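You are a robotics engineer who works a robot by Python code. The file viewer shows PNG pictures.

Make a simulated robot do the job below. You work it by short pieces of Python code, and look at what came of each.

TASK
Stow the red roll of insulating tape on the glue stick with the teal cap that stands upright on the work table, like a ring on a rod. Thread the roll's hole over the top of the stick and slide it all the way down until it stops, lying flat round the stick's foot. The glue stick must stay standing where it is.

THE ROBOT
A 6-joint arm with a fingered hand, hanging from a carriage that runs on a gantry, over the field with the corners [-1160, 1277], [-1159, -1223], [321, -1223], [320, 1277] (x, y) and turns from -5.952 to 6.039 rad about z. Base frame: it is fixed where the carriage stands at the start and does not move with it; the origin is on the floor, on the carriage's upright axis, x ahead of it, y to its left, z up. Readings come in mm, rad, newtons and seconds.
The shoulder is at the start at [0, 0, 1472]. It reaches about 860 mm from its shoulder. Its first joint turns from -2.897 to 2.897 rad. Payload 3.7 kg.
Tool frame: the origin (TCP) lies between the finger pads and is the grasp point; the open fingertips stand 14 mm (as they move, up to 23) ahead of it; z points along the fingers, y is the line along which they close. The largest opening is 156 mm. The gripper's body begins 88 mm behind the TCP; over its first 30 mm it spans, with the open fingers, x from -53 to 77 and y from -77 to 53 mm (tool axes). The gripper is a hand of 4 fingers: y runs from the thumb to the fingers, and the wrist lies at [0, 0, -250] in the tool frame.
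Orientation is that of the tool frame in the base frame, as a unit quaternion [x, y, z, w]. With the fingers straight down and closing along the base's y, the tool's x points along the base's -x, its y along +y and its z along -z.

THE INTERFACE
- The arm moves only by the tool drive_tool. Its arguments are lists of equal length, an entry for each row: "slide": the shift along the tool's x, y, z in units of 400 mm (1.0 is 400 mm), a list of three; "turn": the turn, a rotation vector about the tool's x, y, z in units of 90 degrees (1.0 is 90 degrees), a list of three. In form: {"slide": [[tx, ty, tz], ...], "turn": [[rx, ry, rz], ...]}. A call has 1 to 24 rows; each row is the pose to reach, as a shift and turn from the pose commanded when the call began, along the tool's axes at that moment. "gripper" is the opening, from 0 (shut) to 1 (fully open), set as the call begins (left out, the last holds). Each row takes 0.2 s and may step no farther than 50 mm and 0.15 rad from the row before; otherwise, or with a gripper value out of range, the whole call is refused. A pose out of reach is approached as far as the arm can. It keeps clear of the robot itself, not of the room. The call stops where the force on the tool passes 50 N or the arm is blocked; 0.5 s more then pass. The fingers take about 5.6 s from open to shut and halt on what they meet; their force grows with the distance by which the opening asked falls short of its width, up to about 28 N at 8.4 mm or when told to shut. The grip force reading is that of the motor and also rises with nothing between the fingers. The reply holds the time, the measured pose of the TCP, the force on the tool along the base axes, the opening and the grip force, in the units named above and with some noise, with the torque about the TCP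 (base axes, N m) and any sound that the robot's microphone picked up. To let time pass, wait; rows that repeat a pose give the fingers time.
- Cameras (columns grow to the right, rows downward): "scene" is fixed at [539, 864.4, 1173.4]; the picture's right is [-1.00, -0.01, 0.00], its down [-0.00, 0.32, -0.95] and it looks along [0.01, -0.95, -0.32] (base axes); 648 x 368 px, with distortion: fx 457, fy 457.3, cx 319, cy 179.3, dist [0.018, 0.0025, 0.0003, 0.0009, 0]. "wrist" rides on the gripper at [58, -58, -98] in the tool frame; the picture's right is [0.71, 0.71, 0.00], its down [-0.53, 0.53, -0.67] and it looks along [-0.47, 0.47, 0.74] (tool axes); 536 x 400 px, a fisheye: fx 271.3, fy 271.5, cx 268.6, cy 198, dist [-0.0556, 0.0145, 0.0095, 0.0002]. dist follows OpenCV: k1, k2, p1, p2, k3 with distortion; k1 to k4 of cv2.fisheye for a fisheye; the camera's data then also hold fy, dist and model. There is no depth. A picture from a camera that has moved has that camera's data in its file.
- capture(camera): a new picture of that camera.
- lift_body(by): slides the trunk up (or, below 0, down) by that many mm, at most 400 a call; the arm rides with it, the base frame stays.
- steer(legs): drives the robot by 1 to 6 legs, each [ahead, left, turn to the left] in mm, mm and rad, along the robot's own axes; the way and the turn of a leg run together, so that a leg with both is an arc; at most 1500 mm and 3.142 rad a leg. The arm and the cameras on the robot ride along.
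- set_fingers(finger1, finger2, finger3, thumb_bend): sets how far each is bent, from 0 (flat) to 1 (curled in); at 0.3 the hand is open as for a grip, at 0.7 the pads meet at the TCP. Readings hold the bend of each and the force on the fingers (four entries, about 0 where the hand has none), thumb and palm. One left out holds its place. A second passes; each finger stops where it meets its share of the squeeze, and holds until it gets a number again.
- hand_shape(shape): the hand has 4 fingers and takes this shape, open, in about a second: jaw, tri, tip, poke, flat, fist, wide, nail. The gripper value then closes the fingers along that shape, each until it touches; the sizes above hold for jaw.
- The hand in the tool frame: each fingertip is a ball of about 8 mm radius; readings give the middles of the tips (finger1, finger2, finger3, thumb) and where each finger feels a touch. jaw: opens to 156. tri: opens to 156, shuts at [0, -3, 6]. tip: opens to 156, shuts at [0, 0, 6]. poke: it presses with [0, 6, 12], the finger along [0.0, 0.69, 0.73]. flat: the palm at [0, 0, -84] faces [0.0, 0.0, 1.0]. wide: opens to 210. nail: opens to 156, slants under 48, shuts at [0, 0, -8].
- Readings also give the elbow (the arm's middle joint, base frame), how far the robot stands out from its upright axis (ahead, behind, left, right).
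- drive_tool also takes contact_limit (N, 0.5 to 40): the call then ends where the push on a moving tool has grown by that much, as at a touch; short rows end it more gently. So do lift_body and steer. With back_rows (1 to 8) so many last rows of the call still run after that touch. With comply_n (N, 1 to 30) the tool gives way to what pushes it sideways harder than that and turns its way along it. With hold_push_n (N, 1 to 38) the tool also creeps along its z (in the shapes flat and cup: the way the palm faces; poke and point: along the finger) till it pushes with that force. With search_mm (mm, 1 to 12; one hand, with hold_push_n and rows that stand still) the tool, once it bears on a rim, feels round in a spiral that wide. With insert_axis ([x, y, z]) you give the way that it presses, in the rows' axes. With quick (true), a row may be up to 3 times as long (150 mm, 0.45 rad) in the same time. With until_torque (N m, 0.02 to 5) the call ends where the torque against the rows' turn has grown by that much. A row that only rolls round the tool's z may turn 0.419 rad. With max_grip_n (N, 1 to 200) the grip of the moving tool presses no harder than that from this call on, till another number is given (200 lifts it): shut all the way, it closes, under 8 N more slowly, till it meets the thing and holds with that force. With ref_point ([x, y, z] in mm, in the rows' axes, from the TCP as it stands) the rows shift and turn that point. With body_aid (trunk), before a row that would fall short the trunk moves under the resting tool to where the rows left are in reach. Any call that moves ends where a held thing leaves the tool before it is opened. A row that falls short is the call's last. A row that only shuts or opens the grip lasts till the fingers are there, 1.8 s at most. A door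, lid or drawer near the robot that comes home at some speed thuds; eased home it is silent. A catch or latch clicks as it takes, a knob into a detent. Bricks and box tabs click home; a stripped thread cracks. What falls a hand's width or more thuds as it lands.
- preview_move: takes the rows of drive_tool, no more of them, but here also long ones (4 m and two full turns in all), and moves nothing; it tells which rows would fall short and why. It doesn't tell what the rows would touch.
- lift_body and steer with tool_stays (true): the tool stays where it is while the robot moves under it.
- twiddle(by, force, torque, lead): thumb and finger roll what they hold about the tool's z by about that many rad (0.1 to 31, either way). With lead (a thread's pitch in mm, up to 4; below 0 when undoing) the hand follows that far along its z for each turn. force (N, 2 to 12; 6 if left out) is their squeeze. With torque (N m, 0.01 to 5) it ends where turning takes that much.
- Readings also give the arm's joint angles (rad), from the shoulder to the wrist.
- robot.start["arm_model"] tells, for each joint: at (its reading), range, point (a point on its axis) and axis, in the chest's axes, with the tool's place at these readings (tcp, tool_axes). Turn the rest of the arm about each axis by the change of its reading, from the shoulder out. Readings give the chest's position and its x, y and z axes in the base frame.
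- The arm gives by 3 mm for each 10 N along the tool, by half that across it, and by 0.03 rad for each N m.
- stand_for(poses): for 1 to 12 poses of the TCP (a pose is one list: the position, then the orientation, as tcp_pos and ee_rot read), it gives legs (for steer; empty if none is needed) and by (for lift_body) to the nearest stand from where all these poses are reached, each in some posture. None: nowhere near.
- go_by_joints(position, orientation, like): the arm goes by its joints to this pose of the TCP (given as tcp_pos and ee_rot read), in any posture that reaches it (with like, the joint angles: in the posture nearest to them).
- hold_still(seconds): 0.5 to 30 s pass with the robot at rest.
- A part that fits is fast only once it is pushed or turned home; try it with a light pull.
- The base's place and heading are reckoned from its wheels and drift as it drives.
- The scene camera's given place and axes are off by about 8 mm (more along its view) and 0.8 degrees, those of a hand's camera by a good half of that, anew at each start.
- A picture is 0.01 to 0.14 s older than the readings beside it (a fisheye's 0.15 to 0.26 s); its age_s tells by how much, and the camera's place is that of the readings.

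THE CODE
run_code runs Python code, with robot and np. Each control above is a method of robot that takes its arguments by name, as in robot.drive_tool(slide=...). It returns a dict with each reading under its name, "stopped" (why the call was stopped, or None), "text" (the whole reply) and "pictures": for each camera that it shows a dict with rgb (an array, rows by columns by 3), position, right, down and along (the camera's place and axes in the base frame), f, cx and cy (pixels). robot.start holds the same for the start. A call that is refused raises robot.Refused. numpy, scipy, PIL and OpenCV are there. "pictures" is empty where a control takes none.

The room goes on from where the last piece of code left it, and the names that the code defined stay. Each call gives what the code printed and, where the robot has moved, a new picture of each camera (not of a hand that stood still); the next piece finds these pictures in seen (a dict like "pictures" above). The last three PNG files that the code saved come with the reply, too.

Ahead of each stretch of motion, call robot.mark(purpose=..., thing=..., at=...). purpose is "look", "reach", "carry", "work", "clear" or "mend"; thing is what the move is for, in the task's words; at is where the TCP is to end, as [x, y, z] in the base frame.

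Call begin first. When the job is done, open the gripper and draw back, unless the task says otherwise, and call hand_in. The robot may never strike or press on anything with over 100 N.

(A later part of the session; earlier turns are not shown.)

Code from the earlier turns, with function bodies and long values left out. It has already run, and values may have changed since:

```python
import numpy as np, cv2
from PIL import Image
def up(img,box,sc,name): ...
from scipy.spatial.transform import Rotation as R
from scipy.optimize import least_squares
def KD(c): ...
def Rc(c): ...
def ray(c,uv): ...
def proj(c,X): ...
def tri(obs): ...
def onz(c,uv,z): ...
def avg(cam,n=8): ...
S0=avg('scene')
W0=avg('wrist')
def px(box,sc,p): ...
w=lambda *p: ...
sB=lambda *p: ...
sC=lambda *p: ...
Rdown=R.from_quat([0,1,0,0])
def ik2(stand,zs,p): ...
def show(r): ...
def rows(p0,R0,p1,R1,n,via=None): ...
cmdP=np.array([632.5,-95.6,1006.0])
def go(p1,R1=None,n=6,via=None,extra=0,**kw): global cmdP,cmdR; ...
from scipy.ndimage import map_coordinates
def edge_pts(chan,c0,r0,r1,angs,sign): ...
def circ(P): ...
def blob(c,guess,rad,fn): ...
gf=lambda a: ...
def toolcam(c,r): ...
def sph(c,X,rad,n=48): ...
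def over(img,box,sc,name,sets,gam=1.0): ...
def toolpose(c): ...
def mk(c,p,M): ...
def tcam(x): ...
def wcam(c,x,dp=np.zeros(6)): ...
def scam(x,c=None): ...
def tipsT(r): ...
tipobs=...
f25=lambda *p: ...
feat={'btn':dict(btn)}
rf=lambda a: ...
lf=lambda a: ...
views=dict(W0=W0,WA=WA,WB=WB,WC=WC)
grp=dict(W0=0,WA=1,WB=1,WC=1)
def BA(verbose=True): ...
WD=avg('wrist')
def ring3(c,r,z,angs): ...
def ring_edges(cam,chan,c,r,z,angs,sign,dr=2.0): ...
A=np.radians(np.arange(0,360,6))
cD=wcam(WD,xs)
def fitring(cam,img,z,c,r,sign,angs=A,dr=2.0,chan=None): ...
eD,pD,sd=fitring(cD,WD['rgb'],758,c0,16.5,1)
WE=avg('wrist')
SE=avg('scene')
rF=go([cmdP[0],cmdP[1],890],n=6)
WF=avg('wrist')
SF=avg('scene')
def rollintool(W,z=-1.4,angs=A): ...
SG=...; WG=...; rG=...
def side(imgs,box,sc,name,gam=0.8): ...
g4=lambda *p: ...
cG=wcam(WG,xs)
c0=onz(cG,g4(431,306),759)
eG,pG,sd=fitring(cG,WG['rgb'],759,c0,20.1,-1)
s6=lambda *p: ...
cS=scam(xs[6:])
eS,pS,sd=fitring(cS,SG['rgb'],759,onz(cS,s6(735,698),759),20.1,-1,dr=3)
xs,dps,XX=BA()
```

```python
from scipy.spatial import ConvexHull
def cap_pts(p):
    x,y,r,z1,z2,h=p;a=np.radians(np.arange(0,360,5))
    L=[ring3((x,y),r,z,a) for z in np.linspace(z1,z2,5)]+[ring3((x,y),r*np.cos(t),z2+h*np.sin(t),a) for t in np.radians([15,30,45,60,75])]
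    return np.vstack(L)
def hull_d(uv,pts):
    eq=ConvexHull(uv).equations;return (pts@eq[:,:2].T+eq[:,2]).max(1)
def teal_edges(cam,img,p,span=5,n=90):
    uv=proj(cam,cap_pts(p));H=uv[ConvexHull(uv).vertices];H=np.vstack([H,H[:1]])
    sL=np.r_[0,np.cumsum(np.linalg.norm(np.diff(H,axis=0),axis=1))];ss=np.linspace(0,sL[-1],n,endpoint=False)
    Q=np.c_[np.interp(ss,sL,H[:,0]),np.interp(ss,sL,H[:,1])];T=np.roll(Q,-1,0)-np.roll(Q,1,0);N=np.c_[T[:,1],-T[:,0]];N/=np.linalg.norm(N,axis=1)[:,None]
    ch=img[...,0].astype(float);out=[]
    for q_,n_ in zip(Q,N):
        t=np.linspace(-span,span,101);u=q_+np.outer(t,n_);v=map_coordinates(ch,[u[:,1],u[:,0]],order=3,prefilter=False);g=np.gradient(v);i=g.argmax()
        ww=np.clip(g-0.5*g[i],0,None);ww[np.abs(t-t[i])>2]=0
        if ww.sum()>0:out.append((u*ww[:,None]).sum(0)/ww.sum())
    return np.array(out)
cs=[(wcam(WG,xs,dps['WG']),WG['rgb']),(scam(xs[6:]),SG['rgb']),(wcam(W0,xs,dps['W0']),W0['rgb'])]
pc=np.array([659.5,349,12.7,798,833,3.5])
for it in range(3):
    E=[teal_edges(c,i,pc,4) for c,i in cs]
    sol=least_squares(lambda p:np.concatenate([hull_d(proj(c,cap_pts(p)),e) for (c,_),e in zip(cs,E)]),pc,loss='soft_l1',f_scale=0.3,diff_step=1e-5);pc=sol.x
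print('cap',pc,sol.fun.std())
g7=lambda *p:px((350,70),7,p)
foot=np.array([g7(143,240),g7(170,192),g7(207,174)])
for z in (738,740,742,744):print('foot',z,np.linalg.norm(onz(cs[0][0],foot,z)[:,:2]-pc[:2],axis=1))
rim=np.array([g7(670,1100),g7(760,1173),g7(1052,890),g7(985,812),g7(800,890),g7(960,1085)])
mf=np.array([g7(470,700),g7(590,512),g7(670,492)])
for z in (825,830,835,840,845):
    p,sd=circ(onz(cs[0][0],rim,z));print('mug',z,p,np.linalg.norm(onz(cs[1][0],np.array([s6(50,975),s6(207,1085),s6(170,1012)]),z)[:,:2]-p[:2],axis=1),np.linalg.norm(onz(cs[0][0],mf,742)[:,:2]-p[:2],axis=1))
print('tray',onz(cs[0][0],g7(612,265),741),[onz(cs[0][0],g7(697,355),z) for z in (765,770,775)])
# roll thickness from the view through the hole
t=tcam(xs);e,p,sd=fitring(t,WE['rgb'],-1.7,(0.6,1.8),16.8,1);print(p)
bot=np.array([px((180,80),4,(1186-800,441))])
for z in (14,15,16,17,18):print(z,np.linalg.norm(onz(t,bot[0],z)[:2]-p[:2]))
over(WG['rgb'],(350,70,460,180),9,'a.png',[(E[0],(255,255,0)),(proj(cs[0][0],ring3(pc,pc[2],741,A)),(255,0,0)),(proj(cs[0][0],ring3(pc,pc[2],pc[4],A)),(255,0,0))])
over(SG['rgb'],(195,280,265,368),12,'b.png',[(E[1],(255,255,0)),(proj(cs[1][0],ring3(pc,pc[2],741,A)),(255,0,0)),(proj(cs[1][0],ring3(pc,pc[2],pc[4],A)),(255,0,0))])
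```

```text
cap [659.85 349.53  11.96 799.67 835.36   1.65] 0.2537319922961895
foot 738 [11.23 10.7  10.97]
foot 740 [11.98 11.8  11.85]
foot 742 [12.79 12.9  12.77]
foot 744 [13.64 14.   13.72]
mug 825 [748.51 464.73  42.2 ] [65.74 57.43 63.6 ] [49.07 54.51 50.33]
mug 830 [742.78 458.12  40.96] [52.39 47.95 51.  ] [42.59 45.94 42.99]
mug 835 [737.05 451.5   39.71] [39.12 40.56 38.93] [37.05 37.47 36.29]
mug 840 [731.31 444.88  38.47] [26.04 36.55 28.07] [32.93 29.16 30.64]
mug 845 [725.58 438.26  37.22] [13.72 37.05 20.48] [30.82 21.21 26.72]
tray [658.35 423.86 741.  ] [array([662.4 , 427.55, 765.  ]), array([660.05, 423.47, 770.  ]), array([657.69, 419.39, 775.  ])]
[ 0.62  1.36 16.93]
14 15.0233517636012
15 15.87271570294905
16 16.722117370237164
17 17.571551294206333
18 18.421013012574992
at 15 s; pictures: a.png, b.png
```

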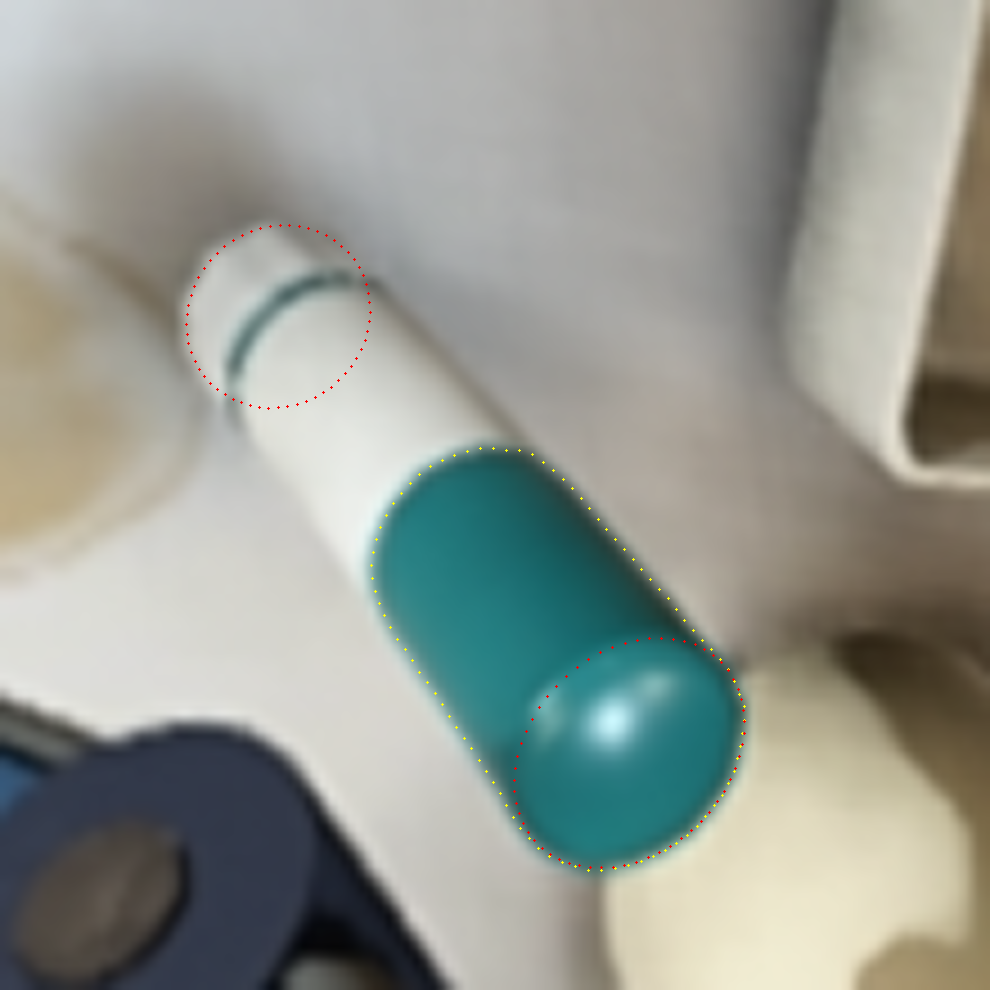

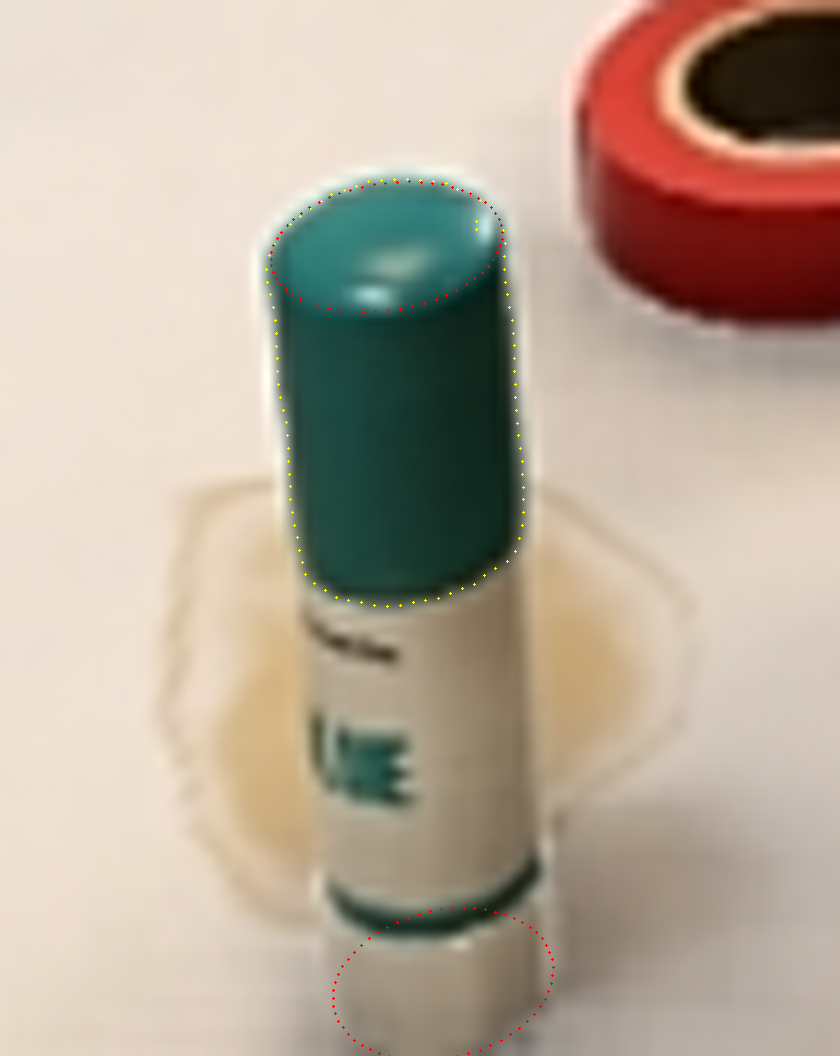

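```python
robot.mark(purpose="mend",thing="red roll of insulating tape",at=[640,196,759])
rH=robot.lift_body(by=-45);show(rH)
WH=avg('wrist');SH=avg('scene')
pH,RH=toolpose(WH);print(pH,RH[:,2].round(4).tolist())
cmdP=(pH+np.array(rH['tcp_pos']))/2
cmdR=R.from_euler('z',np.radians(-49.8))*Rdown
rI=go([640,195.8,780],n=14,via=[640,200,830],gripper=0.52)
WI=avg('wrist');SI=avg('scene')
cI=wcam(WI,xs);print(toolpose(WI)[0],toolpose(WI)[1][:,2].round(4).tolist())
for z in (758,760,762):
    e,p,sd=fitring(cI,WI['rgb'],z,(640+(760-z)*.65,195.5),20.2,-1);print(z,p,sd,fitring(cI,WI['rgb'],z,p,17,1)[1:])
up(WI['rgb'],(140,40,420,290),4,'a.png')
```

```text
t: 16.5
tcp_pos: [641.2, 238.9, 844.4]
ee_rot: [0.422, 0.907, -0.001, 0.0]
force: [0.1, -0.2, -0.3]
ft_torque: [-0.04, -0.02, -0.01]
gripper_width: 0.1
grasp_force: 2.5
shape: jaw
bend: [0.68, 0.69, 0.68, 0.7]
finger forces: [0.1, 0.0, 0.0, 0.0, 0.1, 0.0]
fingertips: [[9.7, 0.8, 7.7], [0.4, 9.0, 7.2], [-8.7, 0.1, 7.8], [-0.2, -6.8, 6.2]]
joint angles: [-0.307, 0.304, 0.0, 1.573, 0.002, -1.876, -0.394]
elbow: [389.4, 156.2, 1048.8]
trunk travel left (down, up): [-510.0, 169.0]
robot x, y, heading: [262.8, 112.8, 0.002]
stands out: [435.0, 94.0, 175.0, 94.0]
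chest position: [261.0, 116.9, 1362.2]
chest axes: [[1.0, 0.0, -0.0001], [0.0, 1.0, 0.0], [0.0001, 0.0, 1.0]]
[640.26 237.21 844.54] [0.0006, 0.0016, -1.0]
t: 19.7
tcp_pos: [640.4, 196.1, 780.4]
ee_rot: [0.422, 0.907, -0.001, 0.0]
force: [-0.1, 0.0, 0.6]
ft_torque: [0.0, 0.01, 0.02]
gripper_width: 82.1
grasp_force: 0.1
shape: jaw
bend: [0.49, 0.49, 0.49, 0.49]
finger forces: [0.0, 0.1, 0.1, 0.0, 0.0, 0.1]
fingertips: [[48.6, -0.4, 5.9], [-0.1, 49.5, 5.3], [-49.7, -0.3, 5.9], [0.1, -49.3, 6.4]]
joint angles: [-0.206, 0.258, 0.0, 1.395, 0.003, -1.653, -0.499]
elbow: [378.8, 143.0, 1042.8]
joints allow a turn about the tool's z of: [3.491, -2.618]
trunk travel left (down, up): [-510.0, 169.0]
robot x, y, heading: [262.8, 112.8, 0.002]
stands out: [448.0, 94.0, 147.0, 94.0]
chest position: [261.0, 117.0, 1362.2]
chest axes: [[1.0, 0.0, 0.0], [0.0, 1.0, 0.0], [0.0, 0.0, 1.0]]
cmd [640.  195.8 780. ] [0.421, 0.907, 0.0, 0.0]
[641.92 195.89 779.92] [0.0002, -0.0003, -1.0]
758 [641.2  196.22  20.24] 0.06487184107287096 (array([641.1 , 196.24,  16.98]), np.float64(0.06340508120256505))
760 [639.86 196.28  19.91] 0.06374205822565357 (array([639.77, 196.3 ,  16.71]), np.float64(0.06234502839497011))
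762 [638.53 196.35  19.59] 0.06259257649800731 (array([638.44, 196.37,  16.44]), np.float64(0.061344867624506))
at 20 s; pictures: scene, wrist, a.png
```

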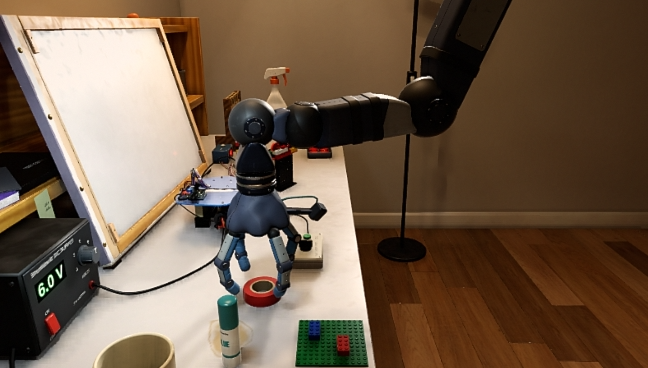

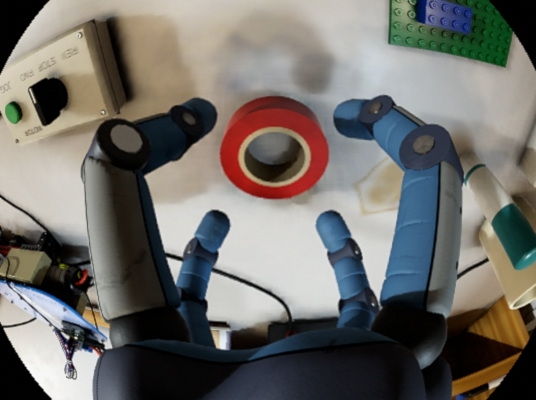

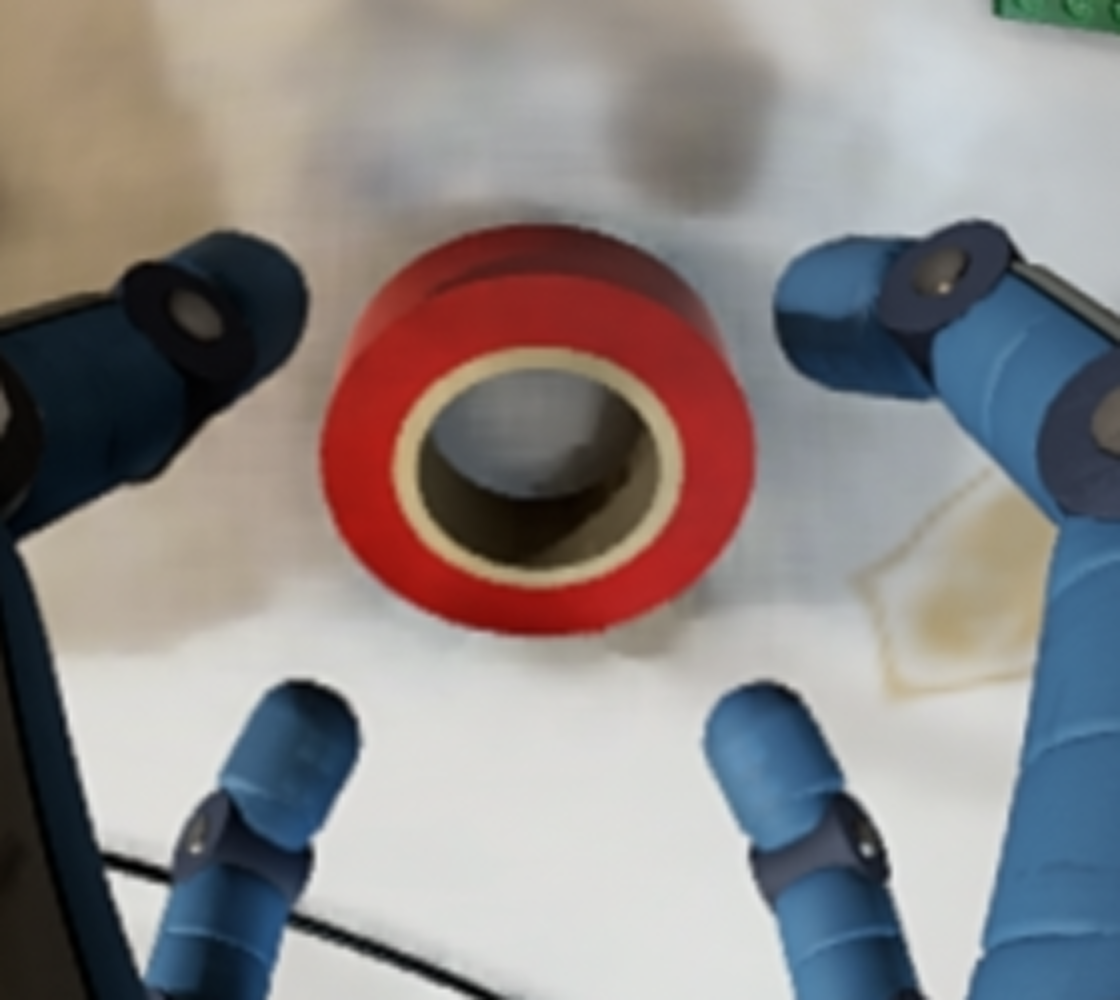

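```python
goal=cmdP+np.array([-1.6,0.4,-22.4])
robot.mark(purpose="mend",thing="red roll of insulating tape",at=goal.round(0).tolist())
r=go(goal,n=3,gripper=0.46)
rJ=go(goal,n=1,extra=5,gripper=0.0,max_grip_n=8)
WJ=avg('wrist');SJ=avg('scene')
print(toolpose(WJ)[0],rollintool(WJ,-2.0))
side([WE['rgb'],WJ['rgb']],(180,80,380,280),4,'a.png')
up(SJ['rgb'],(200,200,320,330),8,'b.png')
```

```text
t: 20.7
tcp_pos: [639.1, 196.7, 757.3]
ee_rot: [0.422, 0.907, -0.001, 0.0]
force: [-0.4, -0.8, -0.1]
ft_torque: [0.03, 0.04, -0.02]
gripper_width: 72.2
grasp_force: 0.1
shape: jaw
bend: [0.52, 0.52, 0.51, 0.51]
finger forces: [0.0, 0.1, 0.0, 0.0, 0.0, 0.1]
fingertips: [[43.7, 0.5, 6.1], [-0.5, 44.2, 6.3], [-44.0, -0.5, 6.3], [-0.6, -43.6, 6.5]]
joint angles: [-0.209, 0.26, 0.0, 1.307, 0.005, -1.567, -0.497]
elbow: [378.9, 144.1, 1043.0]
joints allow a turn about the tool's z of: [3.84, -2.793]
trunk travel left (down, up): [-510.0, 169.0]
robot x, y, heading: [262.8, 112.8, 0.002]
stands out: [445.0, 94.0, 146.0, 94.0]
chest position: [261.0, 117.0, 1362.2]
chest axes: [[1.0, 0.0, 0.0], [0.0, 1.0, 0.0], [0.0, 0.0, 1.0]]
cmd [638.4 196.2 757.6] [0.421, 0.907, 0.0, 0.0]
t: 22.9
tcp_pos: [639.2, 196.7, 757.5]
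ee_rot: [0.422, 0.907, -0.001, 0.0]
force: [0.7, 0.9, -0.2]
mean force: [-0.03, -0.2, 0.17]
ft_torque: [0.0, 0.01, -0.01]
gripper_width: 56.6
grasp_force: 8.1
shape: jaw
bend: [0.56, 0.56, 0.56, 0.55]
finger forces: [6.7, 6.3, 6.8, 0.0, 6.4, 0.0]
fingertips: [[35.1, -0.2, 6.1], [0.3, 36.2, 5.5], [-35.4, 0.8, 5.9], [0.5, -36.0, 5.3]]
touch: [[30.6, -1.5, 6.1], [1.7, 30.8, 6.1], [-31.9, 1.5, 6.4], [-1.1, -30.1, 6.5]]
joint angles: [-0.209, 0.26, 0.0, 1.307, 0.005, -1.567, -0.497]
elbow: [377.8, 142.5, 1045.2]
joints allow a turn about the tool's z of: [3.84, -2.793]
trunk travel left (down, up): [-510.0, 169.0]
robot x, y, heading: [262.8, 112.8, 0.002]
stands out: [442.0, 94.0, 142.0, 94.0]
chest position: [261.0, 117.0, 1362.2]
chest axes: [[1.0, 0.0, 0.0], [0.0, 1.0, 0.0], [0.0, 0.0, 1.0]]
cmd [638.4 196.2 757.6] [0.421, 0.907, 0.0, 0.0]
[640.01 196.77 757.81] (array([-0.63,  0.91, 17.08]), array([-0.68,  0.98, 20.29]), np.float64(0.36), np.float64(0.08))
at 23 s; pictures: scene, wrist, a.png, b.png
```

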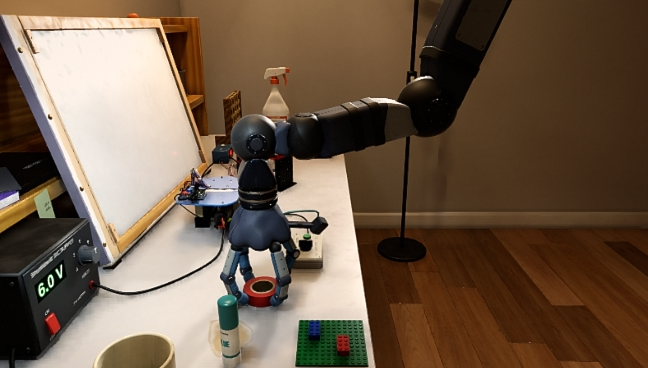

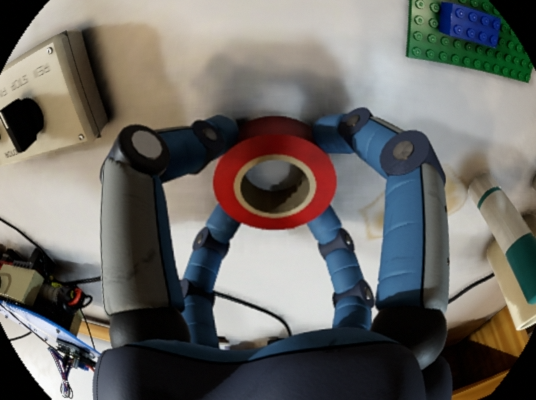

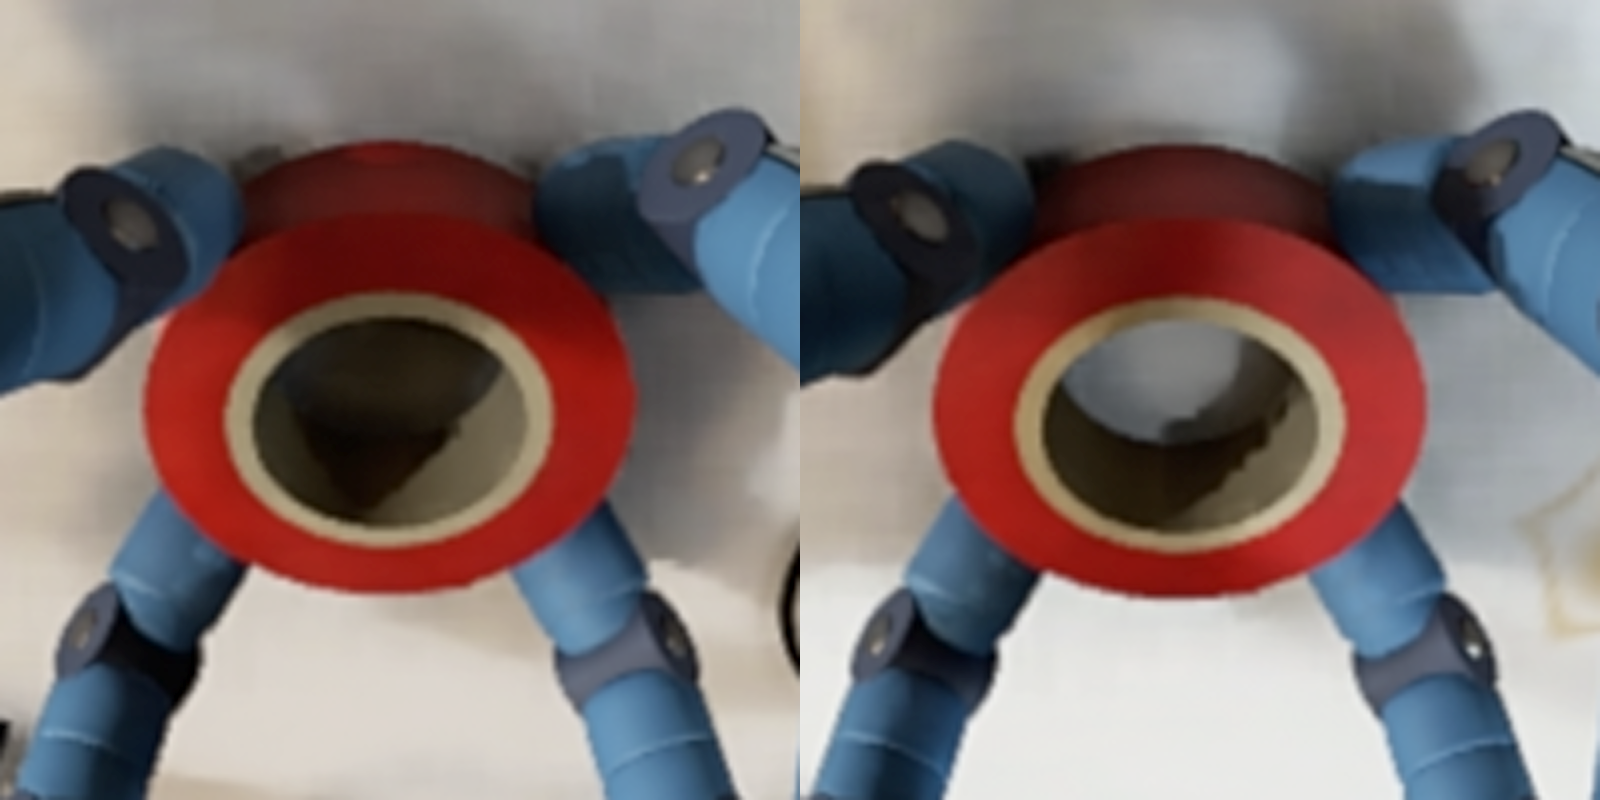

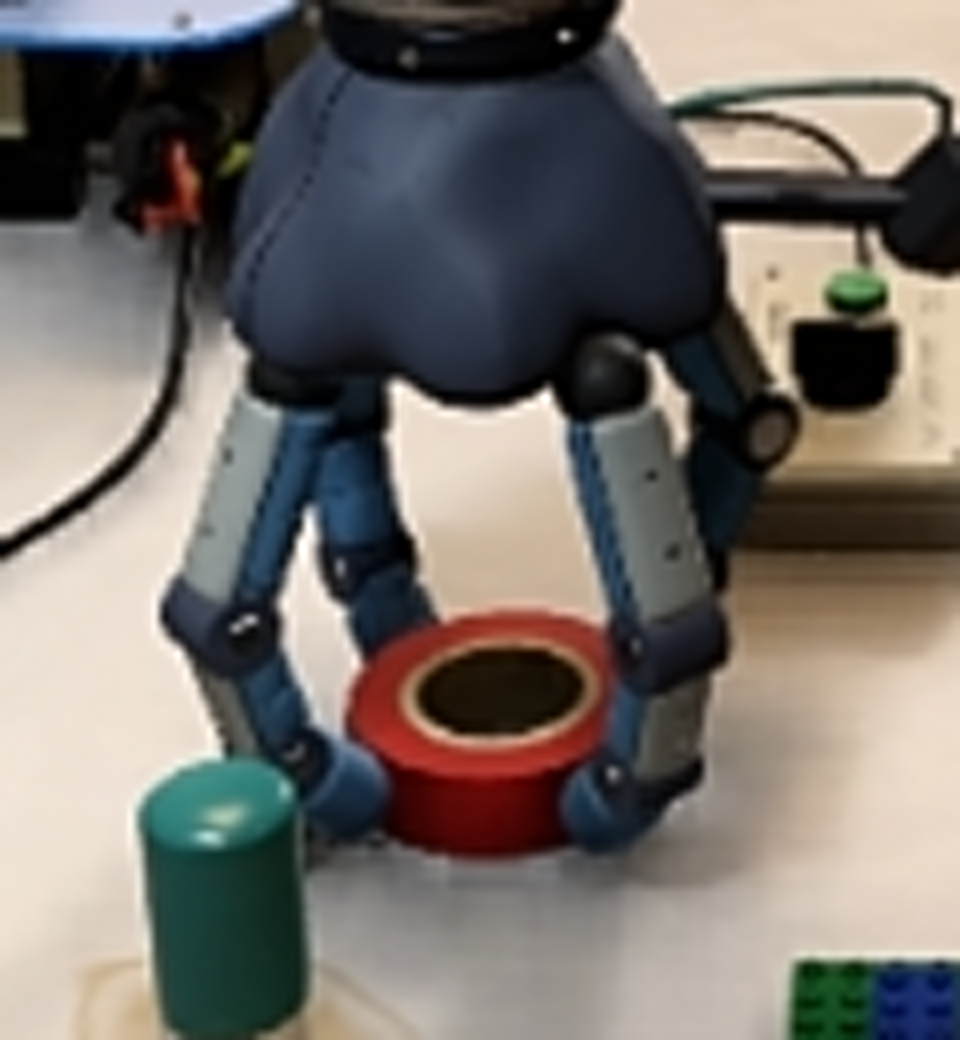

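```python
def path_rows(Ps):
    return dict(slide=(cmdR.inv().apply(Ps-cmdP)/400).tolist(),turn=[[0,0,0]]*len(Ps))
goal=np.array([659.0,349.9,865.0])
n=14;t=np.arange(1,n+1)/n;u=(0.35*t+0.65*(3*t**2-2*t**3))[:,None]
Ps=(1-u)**3*cmdP+3*u*(1-u)**2*np.array([639,197,865.])+3*u**2*(1-u)*np.array([648,260,885.])+u**3*goal
print(Ps)
pv=robot.preview_move(**path_rows(Ps));print(pv['text'])
print(robot.preview_move(**path_rows(np.vstack([Ps,[659,349.9,810],[659,349.9,755]])))['text'])
if pv['text'].startswith('every row'):
    robot.mark(purpose="carry",thing="red roll of insulating tape",at=goal.round(0).tolist())
    rK=robot.drive_tool(**path_rows(Ps));show(rK);cmdP=goal
    WK=avg('wrist');SK=avg('scene')
    print(toolpose(WK)[0])
    side([WJ['rgb'],WK['rgb']],(180,50,380,280),4,'a.png')
    up(SK['rgb'],(160,220,290,368),8,'b.png')
```

```text
[[638.49 196.5  768.4 ]
 [638.74 197.76 783.4 ]
 [639.23 200.74 800.62]
 [640.06 206.1  818.17]
 [641.26 214.31 834.47]
 [642.85 225.55 848.34]
 [644.8  239.64 859.08]
 [647.02 256.1  866.42]
 [649.41 274.16 870.53]
 [651.84 292.83 871.88]
 [654.15 310.95 871.18]
 [656.21 327.32 869.24]
 [657.87 340.7  866.92]
 [659.   349.9  865.  ]]
every row is in reach
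fingertips at the last pose, as now bent (base frame): [[636.0, 377.0, 859.0], [688.0, 373.0, 859.0], [684.0, 322.0, 859.0], [632.0, 326.0, 859.0]]
every row is in reach
fingertips at the last pose, as now bent (base frame): [[636.0, 377.0, 749.0], [688.0, 373.0, 749.0], [684.0, 322.0, 749.0], [632.0, 326.0, 749.0]]
t: 26.8
tcp_pos: [658.6, 350.0, 865.0]
ee_rot: [0.422, 0.907, -0.001, 0.0]
force: [-0.4, 0.3, 0.9]
ft_torque: [0.05, -0.01, 0.01]
gripper_width: 56.7
grasp_force: 8.1
shape: jaw
bend: [0.56, 0.55, 0.56, 0.55]
finger forces: [6.9, 6.2, 7.3, 0.0, 6.4, 0.0]
fingertips: [[35.1, -0.2, 6.1], [0.3, 36.2, 5.5], [-36.8, -0.3, 5.7], [0.6, -34.3, 6.7]]
touch: [[30.1, -1.2, 6.0], [1.3, 30.4, 6.2], [-31.0, 0.9, 5.4], [-0.4, -29.6, 6.9]]
joint angles: [-0.527, 0.506, 0.0, 1.318, 0.002, -1.824, -0.175]
elbow: [426.8, 215.1, 1083.4]
joints allow a turn about the tool's z of: [3.142, -2.793]
trunk travel left (down, up): [-510.0, 169.0]
robot x, y, heading: [262.8, 112.8, 0.002]
stands out: [462.0, 94.0, 295.0, 94.0]
chest position: [261.0, 116.9, 1362.2]
chest axes: [[1.0, 0.0, 0.0], [0.0, 1.0, 0.0], [0.0, 0.0, 1.0]]
[659.06 349.08 864.28]
at 27 s; pictures: scene, wrist, a.png, b.png
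```

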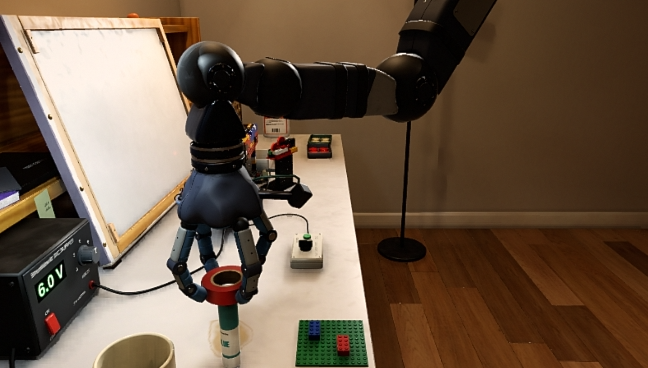

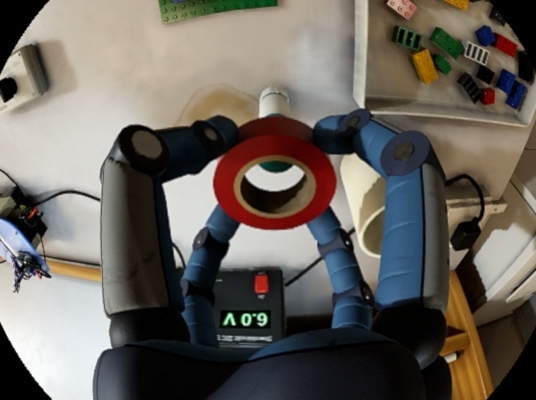

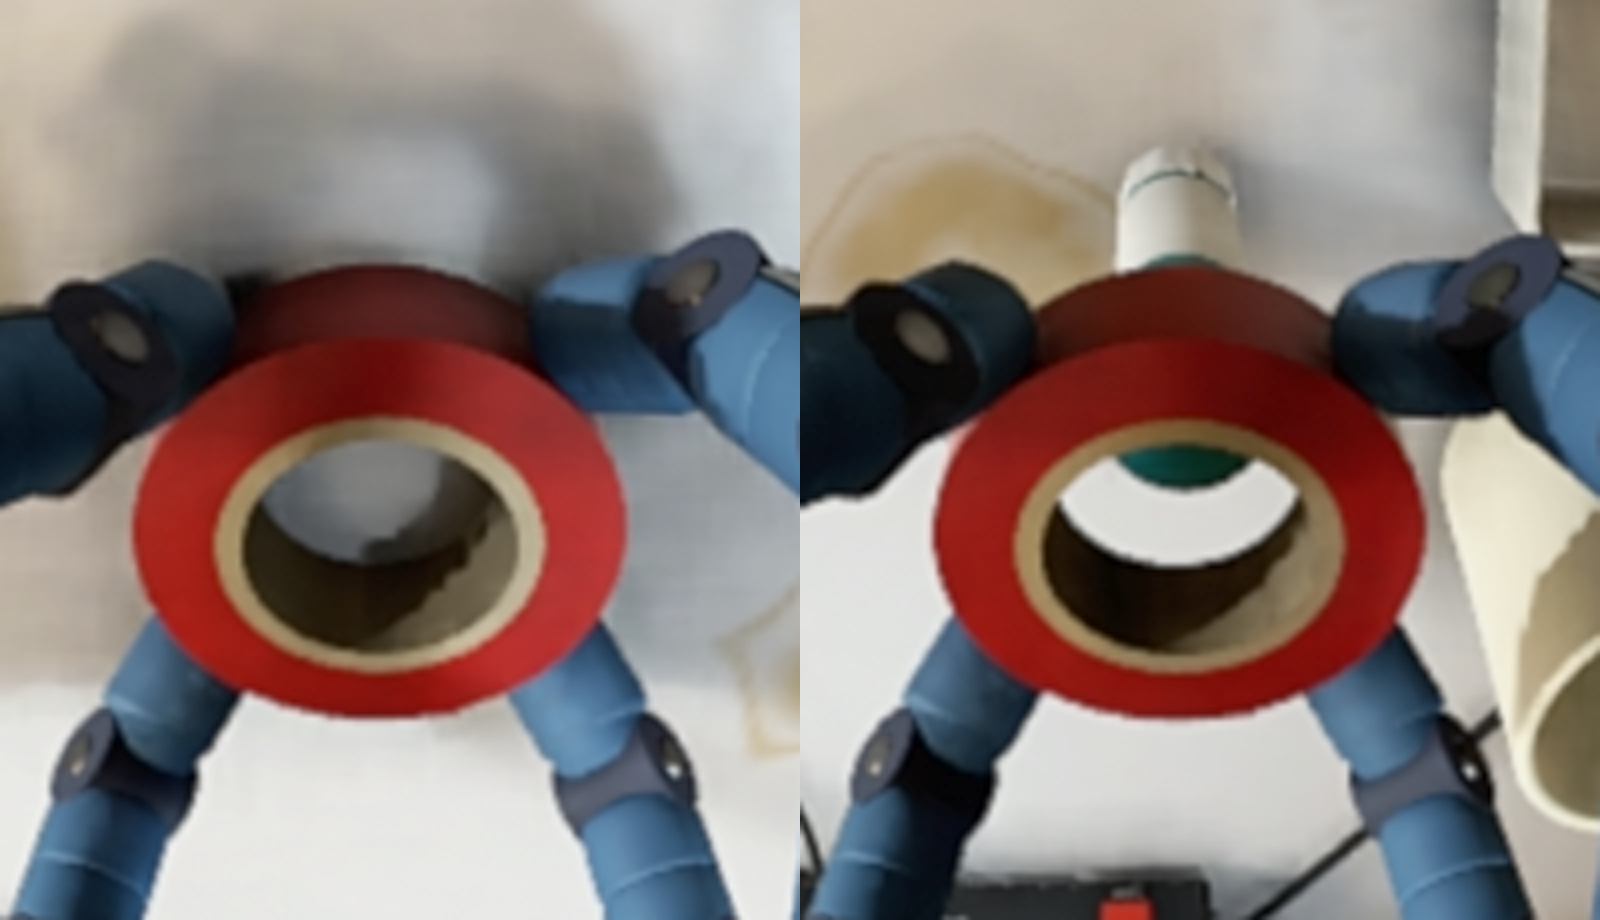

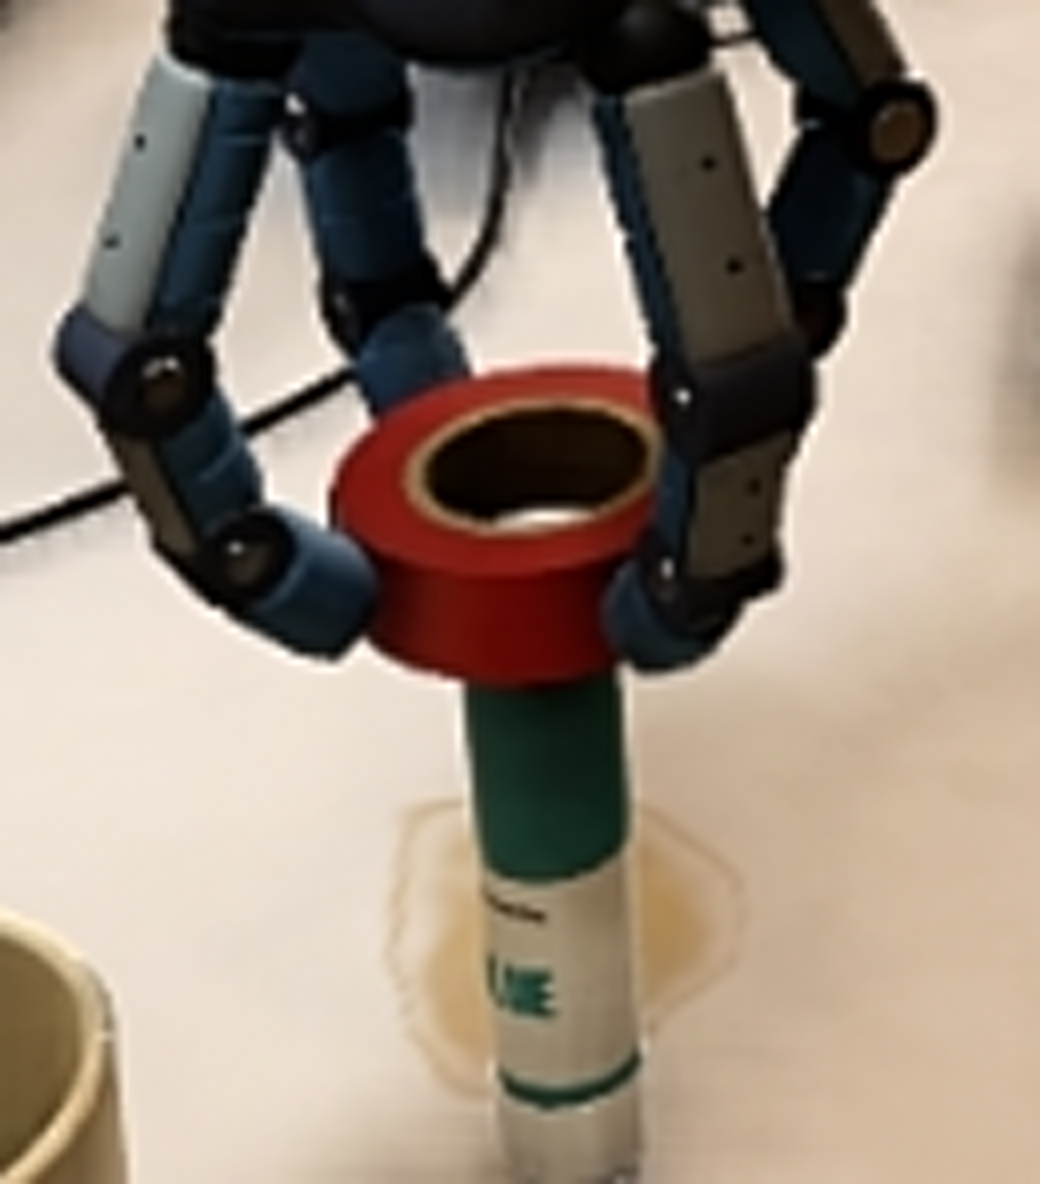

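```python
cS=scam(xs[6:])
def redch(img):
    a=img.astype(float);return (a[...,0]-a[...,1])/(a[...,0]+a[...,1]+10)*100
def state(W,S):
    c=wcam(W,xs);p,Rt=toolpose(W)
    zr=p[2]+2.9;g=p+Rt@np.array([-0.2,0.4,-2.9])
    e,pr,sd=fitring(c,W['rgb'],zr,g,20.1,1,chan=redch(W['rgb']))
    print('tool',p,'ring (wrist)',pr,zr,sd)
    return c,pr,zr
cK,prK,zr=state(WK,SK);state(WJ,SJ)
k4=lambda x,y:px((180,50),4,(x-800,y))
ch=WK['rgb'][...,0].astype(float)
e=ring_edges(cK,ch,(660.5,350),12,pc[4],np.radians(np.arange(-45,40,5)),1,4)
for z in (833.5,835.4,837):
    P=onz(cK,e,z);print('cap top',z,least_squares(lambda q:np.hypot(P[:,0]-q[0],P[:,1]-q[1])-12.0,[660,350]).x)
print('cap bottom near edge',onz(cK,k4(1183,254),pc[3])+[12,-1,0],'foot',onz(cK,k4(1177,146),741)+[12.3,-1,0])
print('sides',onz(cK,k4(1116,250),772),onz(cK,k4(1243,250),772))
for z in (zr-1,zr,zr+1):
    eS,pS,sd=fitring(cS,SK['rgb'],z,(659.5,349.5),20.1,1,angs=np.radians(np.r_[-150:110:5]),dr=3,chan=redch(SK['rgb']));print('scene ring',z,pS,sd,'stick',pc[:2])
over(WK['rgb'],(200,70,350,240),6,'a.png',[(proj(cK,ring3(prK,12,z,A)),(255,255,0)) for z in (741,pc[3],pc[4])]+[(proj(cK,ring3(prK,prK[2],zr,A)),(0,255,0))],0.8)
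over(SK['rgb'],(190,255,270,368),9,'b.png',[(proj(cS,ring3(pc,r_,zr,A)),(255,255,0)) for r_ in (16.9,20.1,30.3)]+[(proj(cS,ring3(pc,30.3,zr-18,A)),(0,255,0))],0.8)
```

```text
tool [659.06 349.08 864.28] ring (wrist) [659.86 349.17  20.35] 867.1764613109941 0.054942967220627865
tool [640.01 196.77 757.81] ring (wrist) [640.52 196.91  20.38] 760.712686218718 0.07458396264474908
cap top 833.5 [662.64 350.29]
cap top 835.4 [661.21 350.36]
cap top 837 [660.01 350.42]
cap bottom near edge [661.76 350.44 799.67] foot [661.63 350.26 741.  ]
sides [660.17 338.09 772.  ] [661.98 362.89 772.  ]
scene ring 866.1764613109941 [658.35 346.81  20.85] 0.3294967025711732 stick [659.85 349.53]
scene ring 867.1764613109941 [657.94 348.48  20.79] 0.32862932473902795 stick [659.85 349.53]
scene ring 868.1764613109941 [657.48 350.13  20.75] 0.4894849989529159 stick [659.85 349.53]
at 27 s; pictures: a.png, b.png
```

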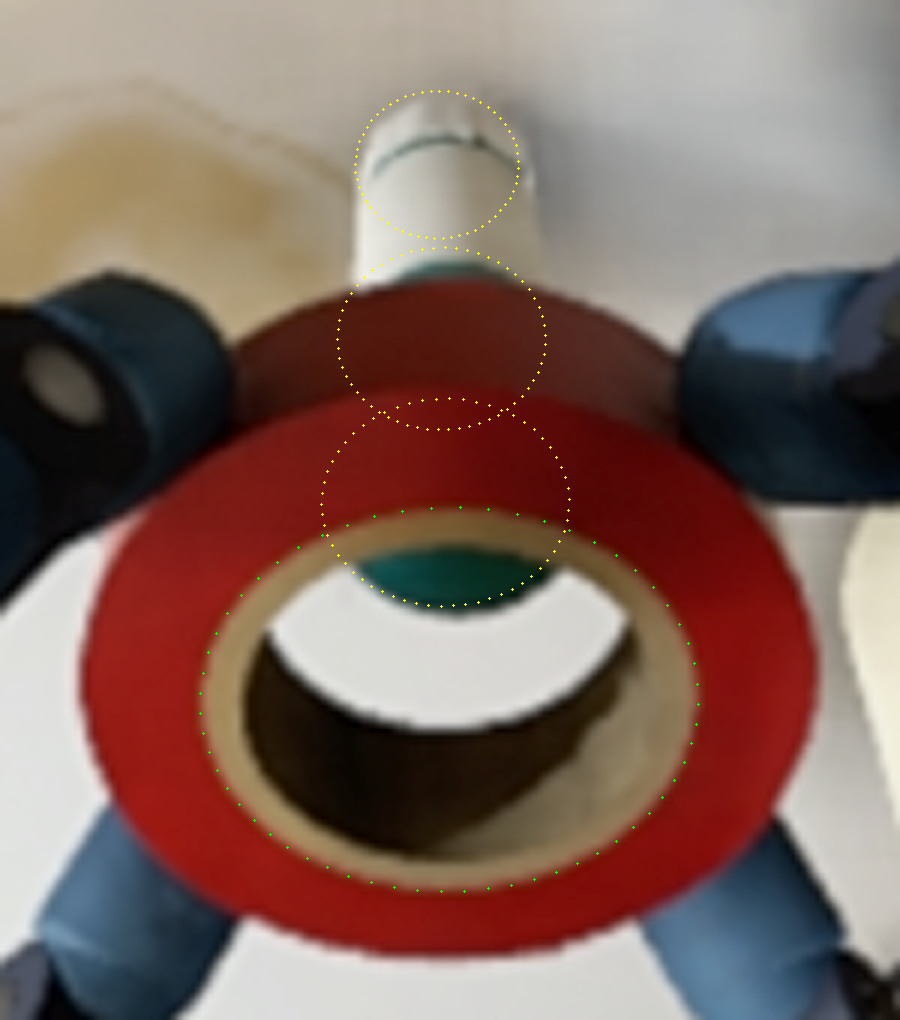

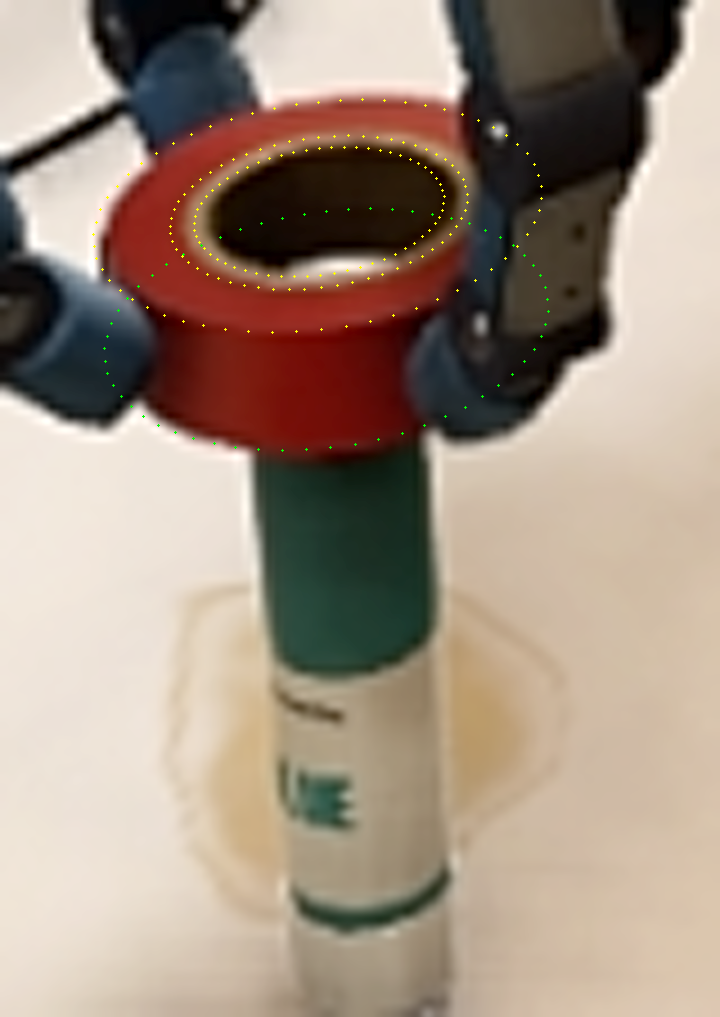

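```python
gx,gy=cmdP[0]+1.7,cmdP[1]+1.2
Ps=np.array([[gx,gy,z] for z in np.r_[861,np.arange(856,815,-5)]])
robot.mark(purpose="carry",thing="red roll of insulating tape onto the glue stick",at=[round(gx),round(gy),758])
rL=robot.drive_tool(**path_rows(Ps),contact_limit=2.5);show(rL)
cmdP=Ps[-1] if rL['stopped'] is None else np.array(rL['tcp_pos'])
WL=avg('wrist');SL=avg('scene')
cL,prL,zr=state(WL,SL)
side([WL['rgb']],(180,70,380,290),5,'a.png')
over(SL['rgb'],(170,255,290,368),9,'b.png',[(proj(cS,ring3(pc,r_,zr,A)),(255,255,0)) for r_ in (16.9,30.3)]+[(proj(cS,ring3(pc,12,pc[4],A)),(255,0,0))],0.8)
```

```text
t: 29.2
tcp_pos: [662.7, 349.1, 815.8]
ee_rot: [0.422, 0.907, -0.001, 0.0]
force: [0.8, -0.5, 0.2]
ft_torque: [0.0, 0.01, 0.01]
gripper_width: 56.6
grasp_force: 8.0
shape: jaw
bend: [0.56, 0.55, 0.55, 0.55]
finger forces: [7.0, 6.3, 6.6, 0.0, 6.2, 0.0]
fingertips: [[35.1, -0.2, 6.1], [0.3, 36.2, 5.5], [-36.0, 0.8, 6.0], [0.6, -34.3, 6.7]]
touch: [[30.5, -1.5, 6.1], [0.8, 31.0, 5.8], [-31.4, 1.4, 5.7], [-0.8, -30.5, 6.0]]
joint angles: [-0.525, 0.508, 0.0, 1.133, 0.003, -1.642, -0.18]
elbow: [431.2, 215.1, 1083.5]
joints allow a turn about the tool's z of: [3.316, -2.967]
trunk travel left (down, up): [-510.0, 169.0]
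robot x, y, heading: [262.8, 112.8, 0.002]
stands out: [464.0, 94.0, 294.0, 94.0]
chest position: [261.0, 116.9, 1362.2]
chest axes: [[1.0, 0.0, 0.0], [0.0, 1.0, 0.0], [0.0, 0.0, 1.0]]
tool [661.45 348.62 815.97] ring (wrist) [662.34 348.62  20.35] 818.8727265747937 0.6646170247243629
at 29 s; pictures: scene, wrist, a.png, b.png
```

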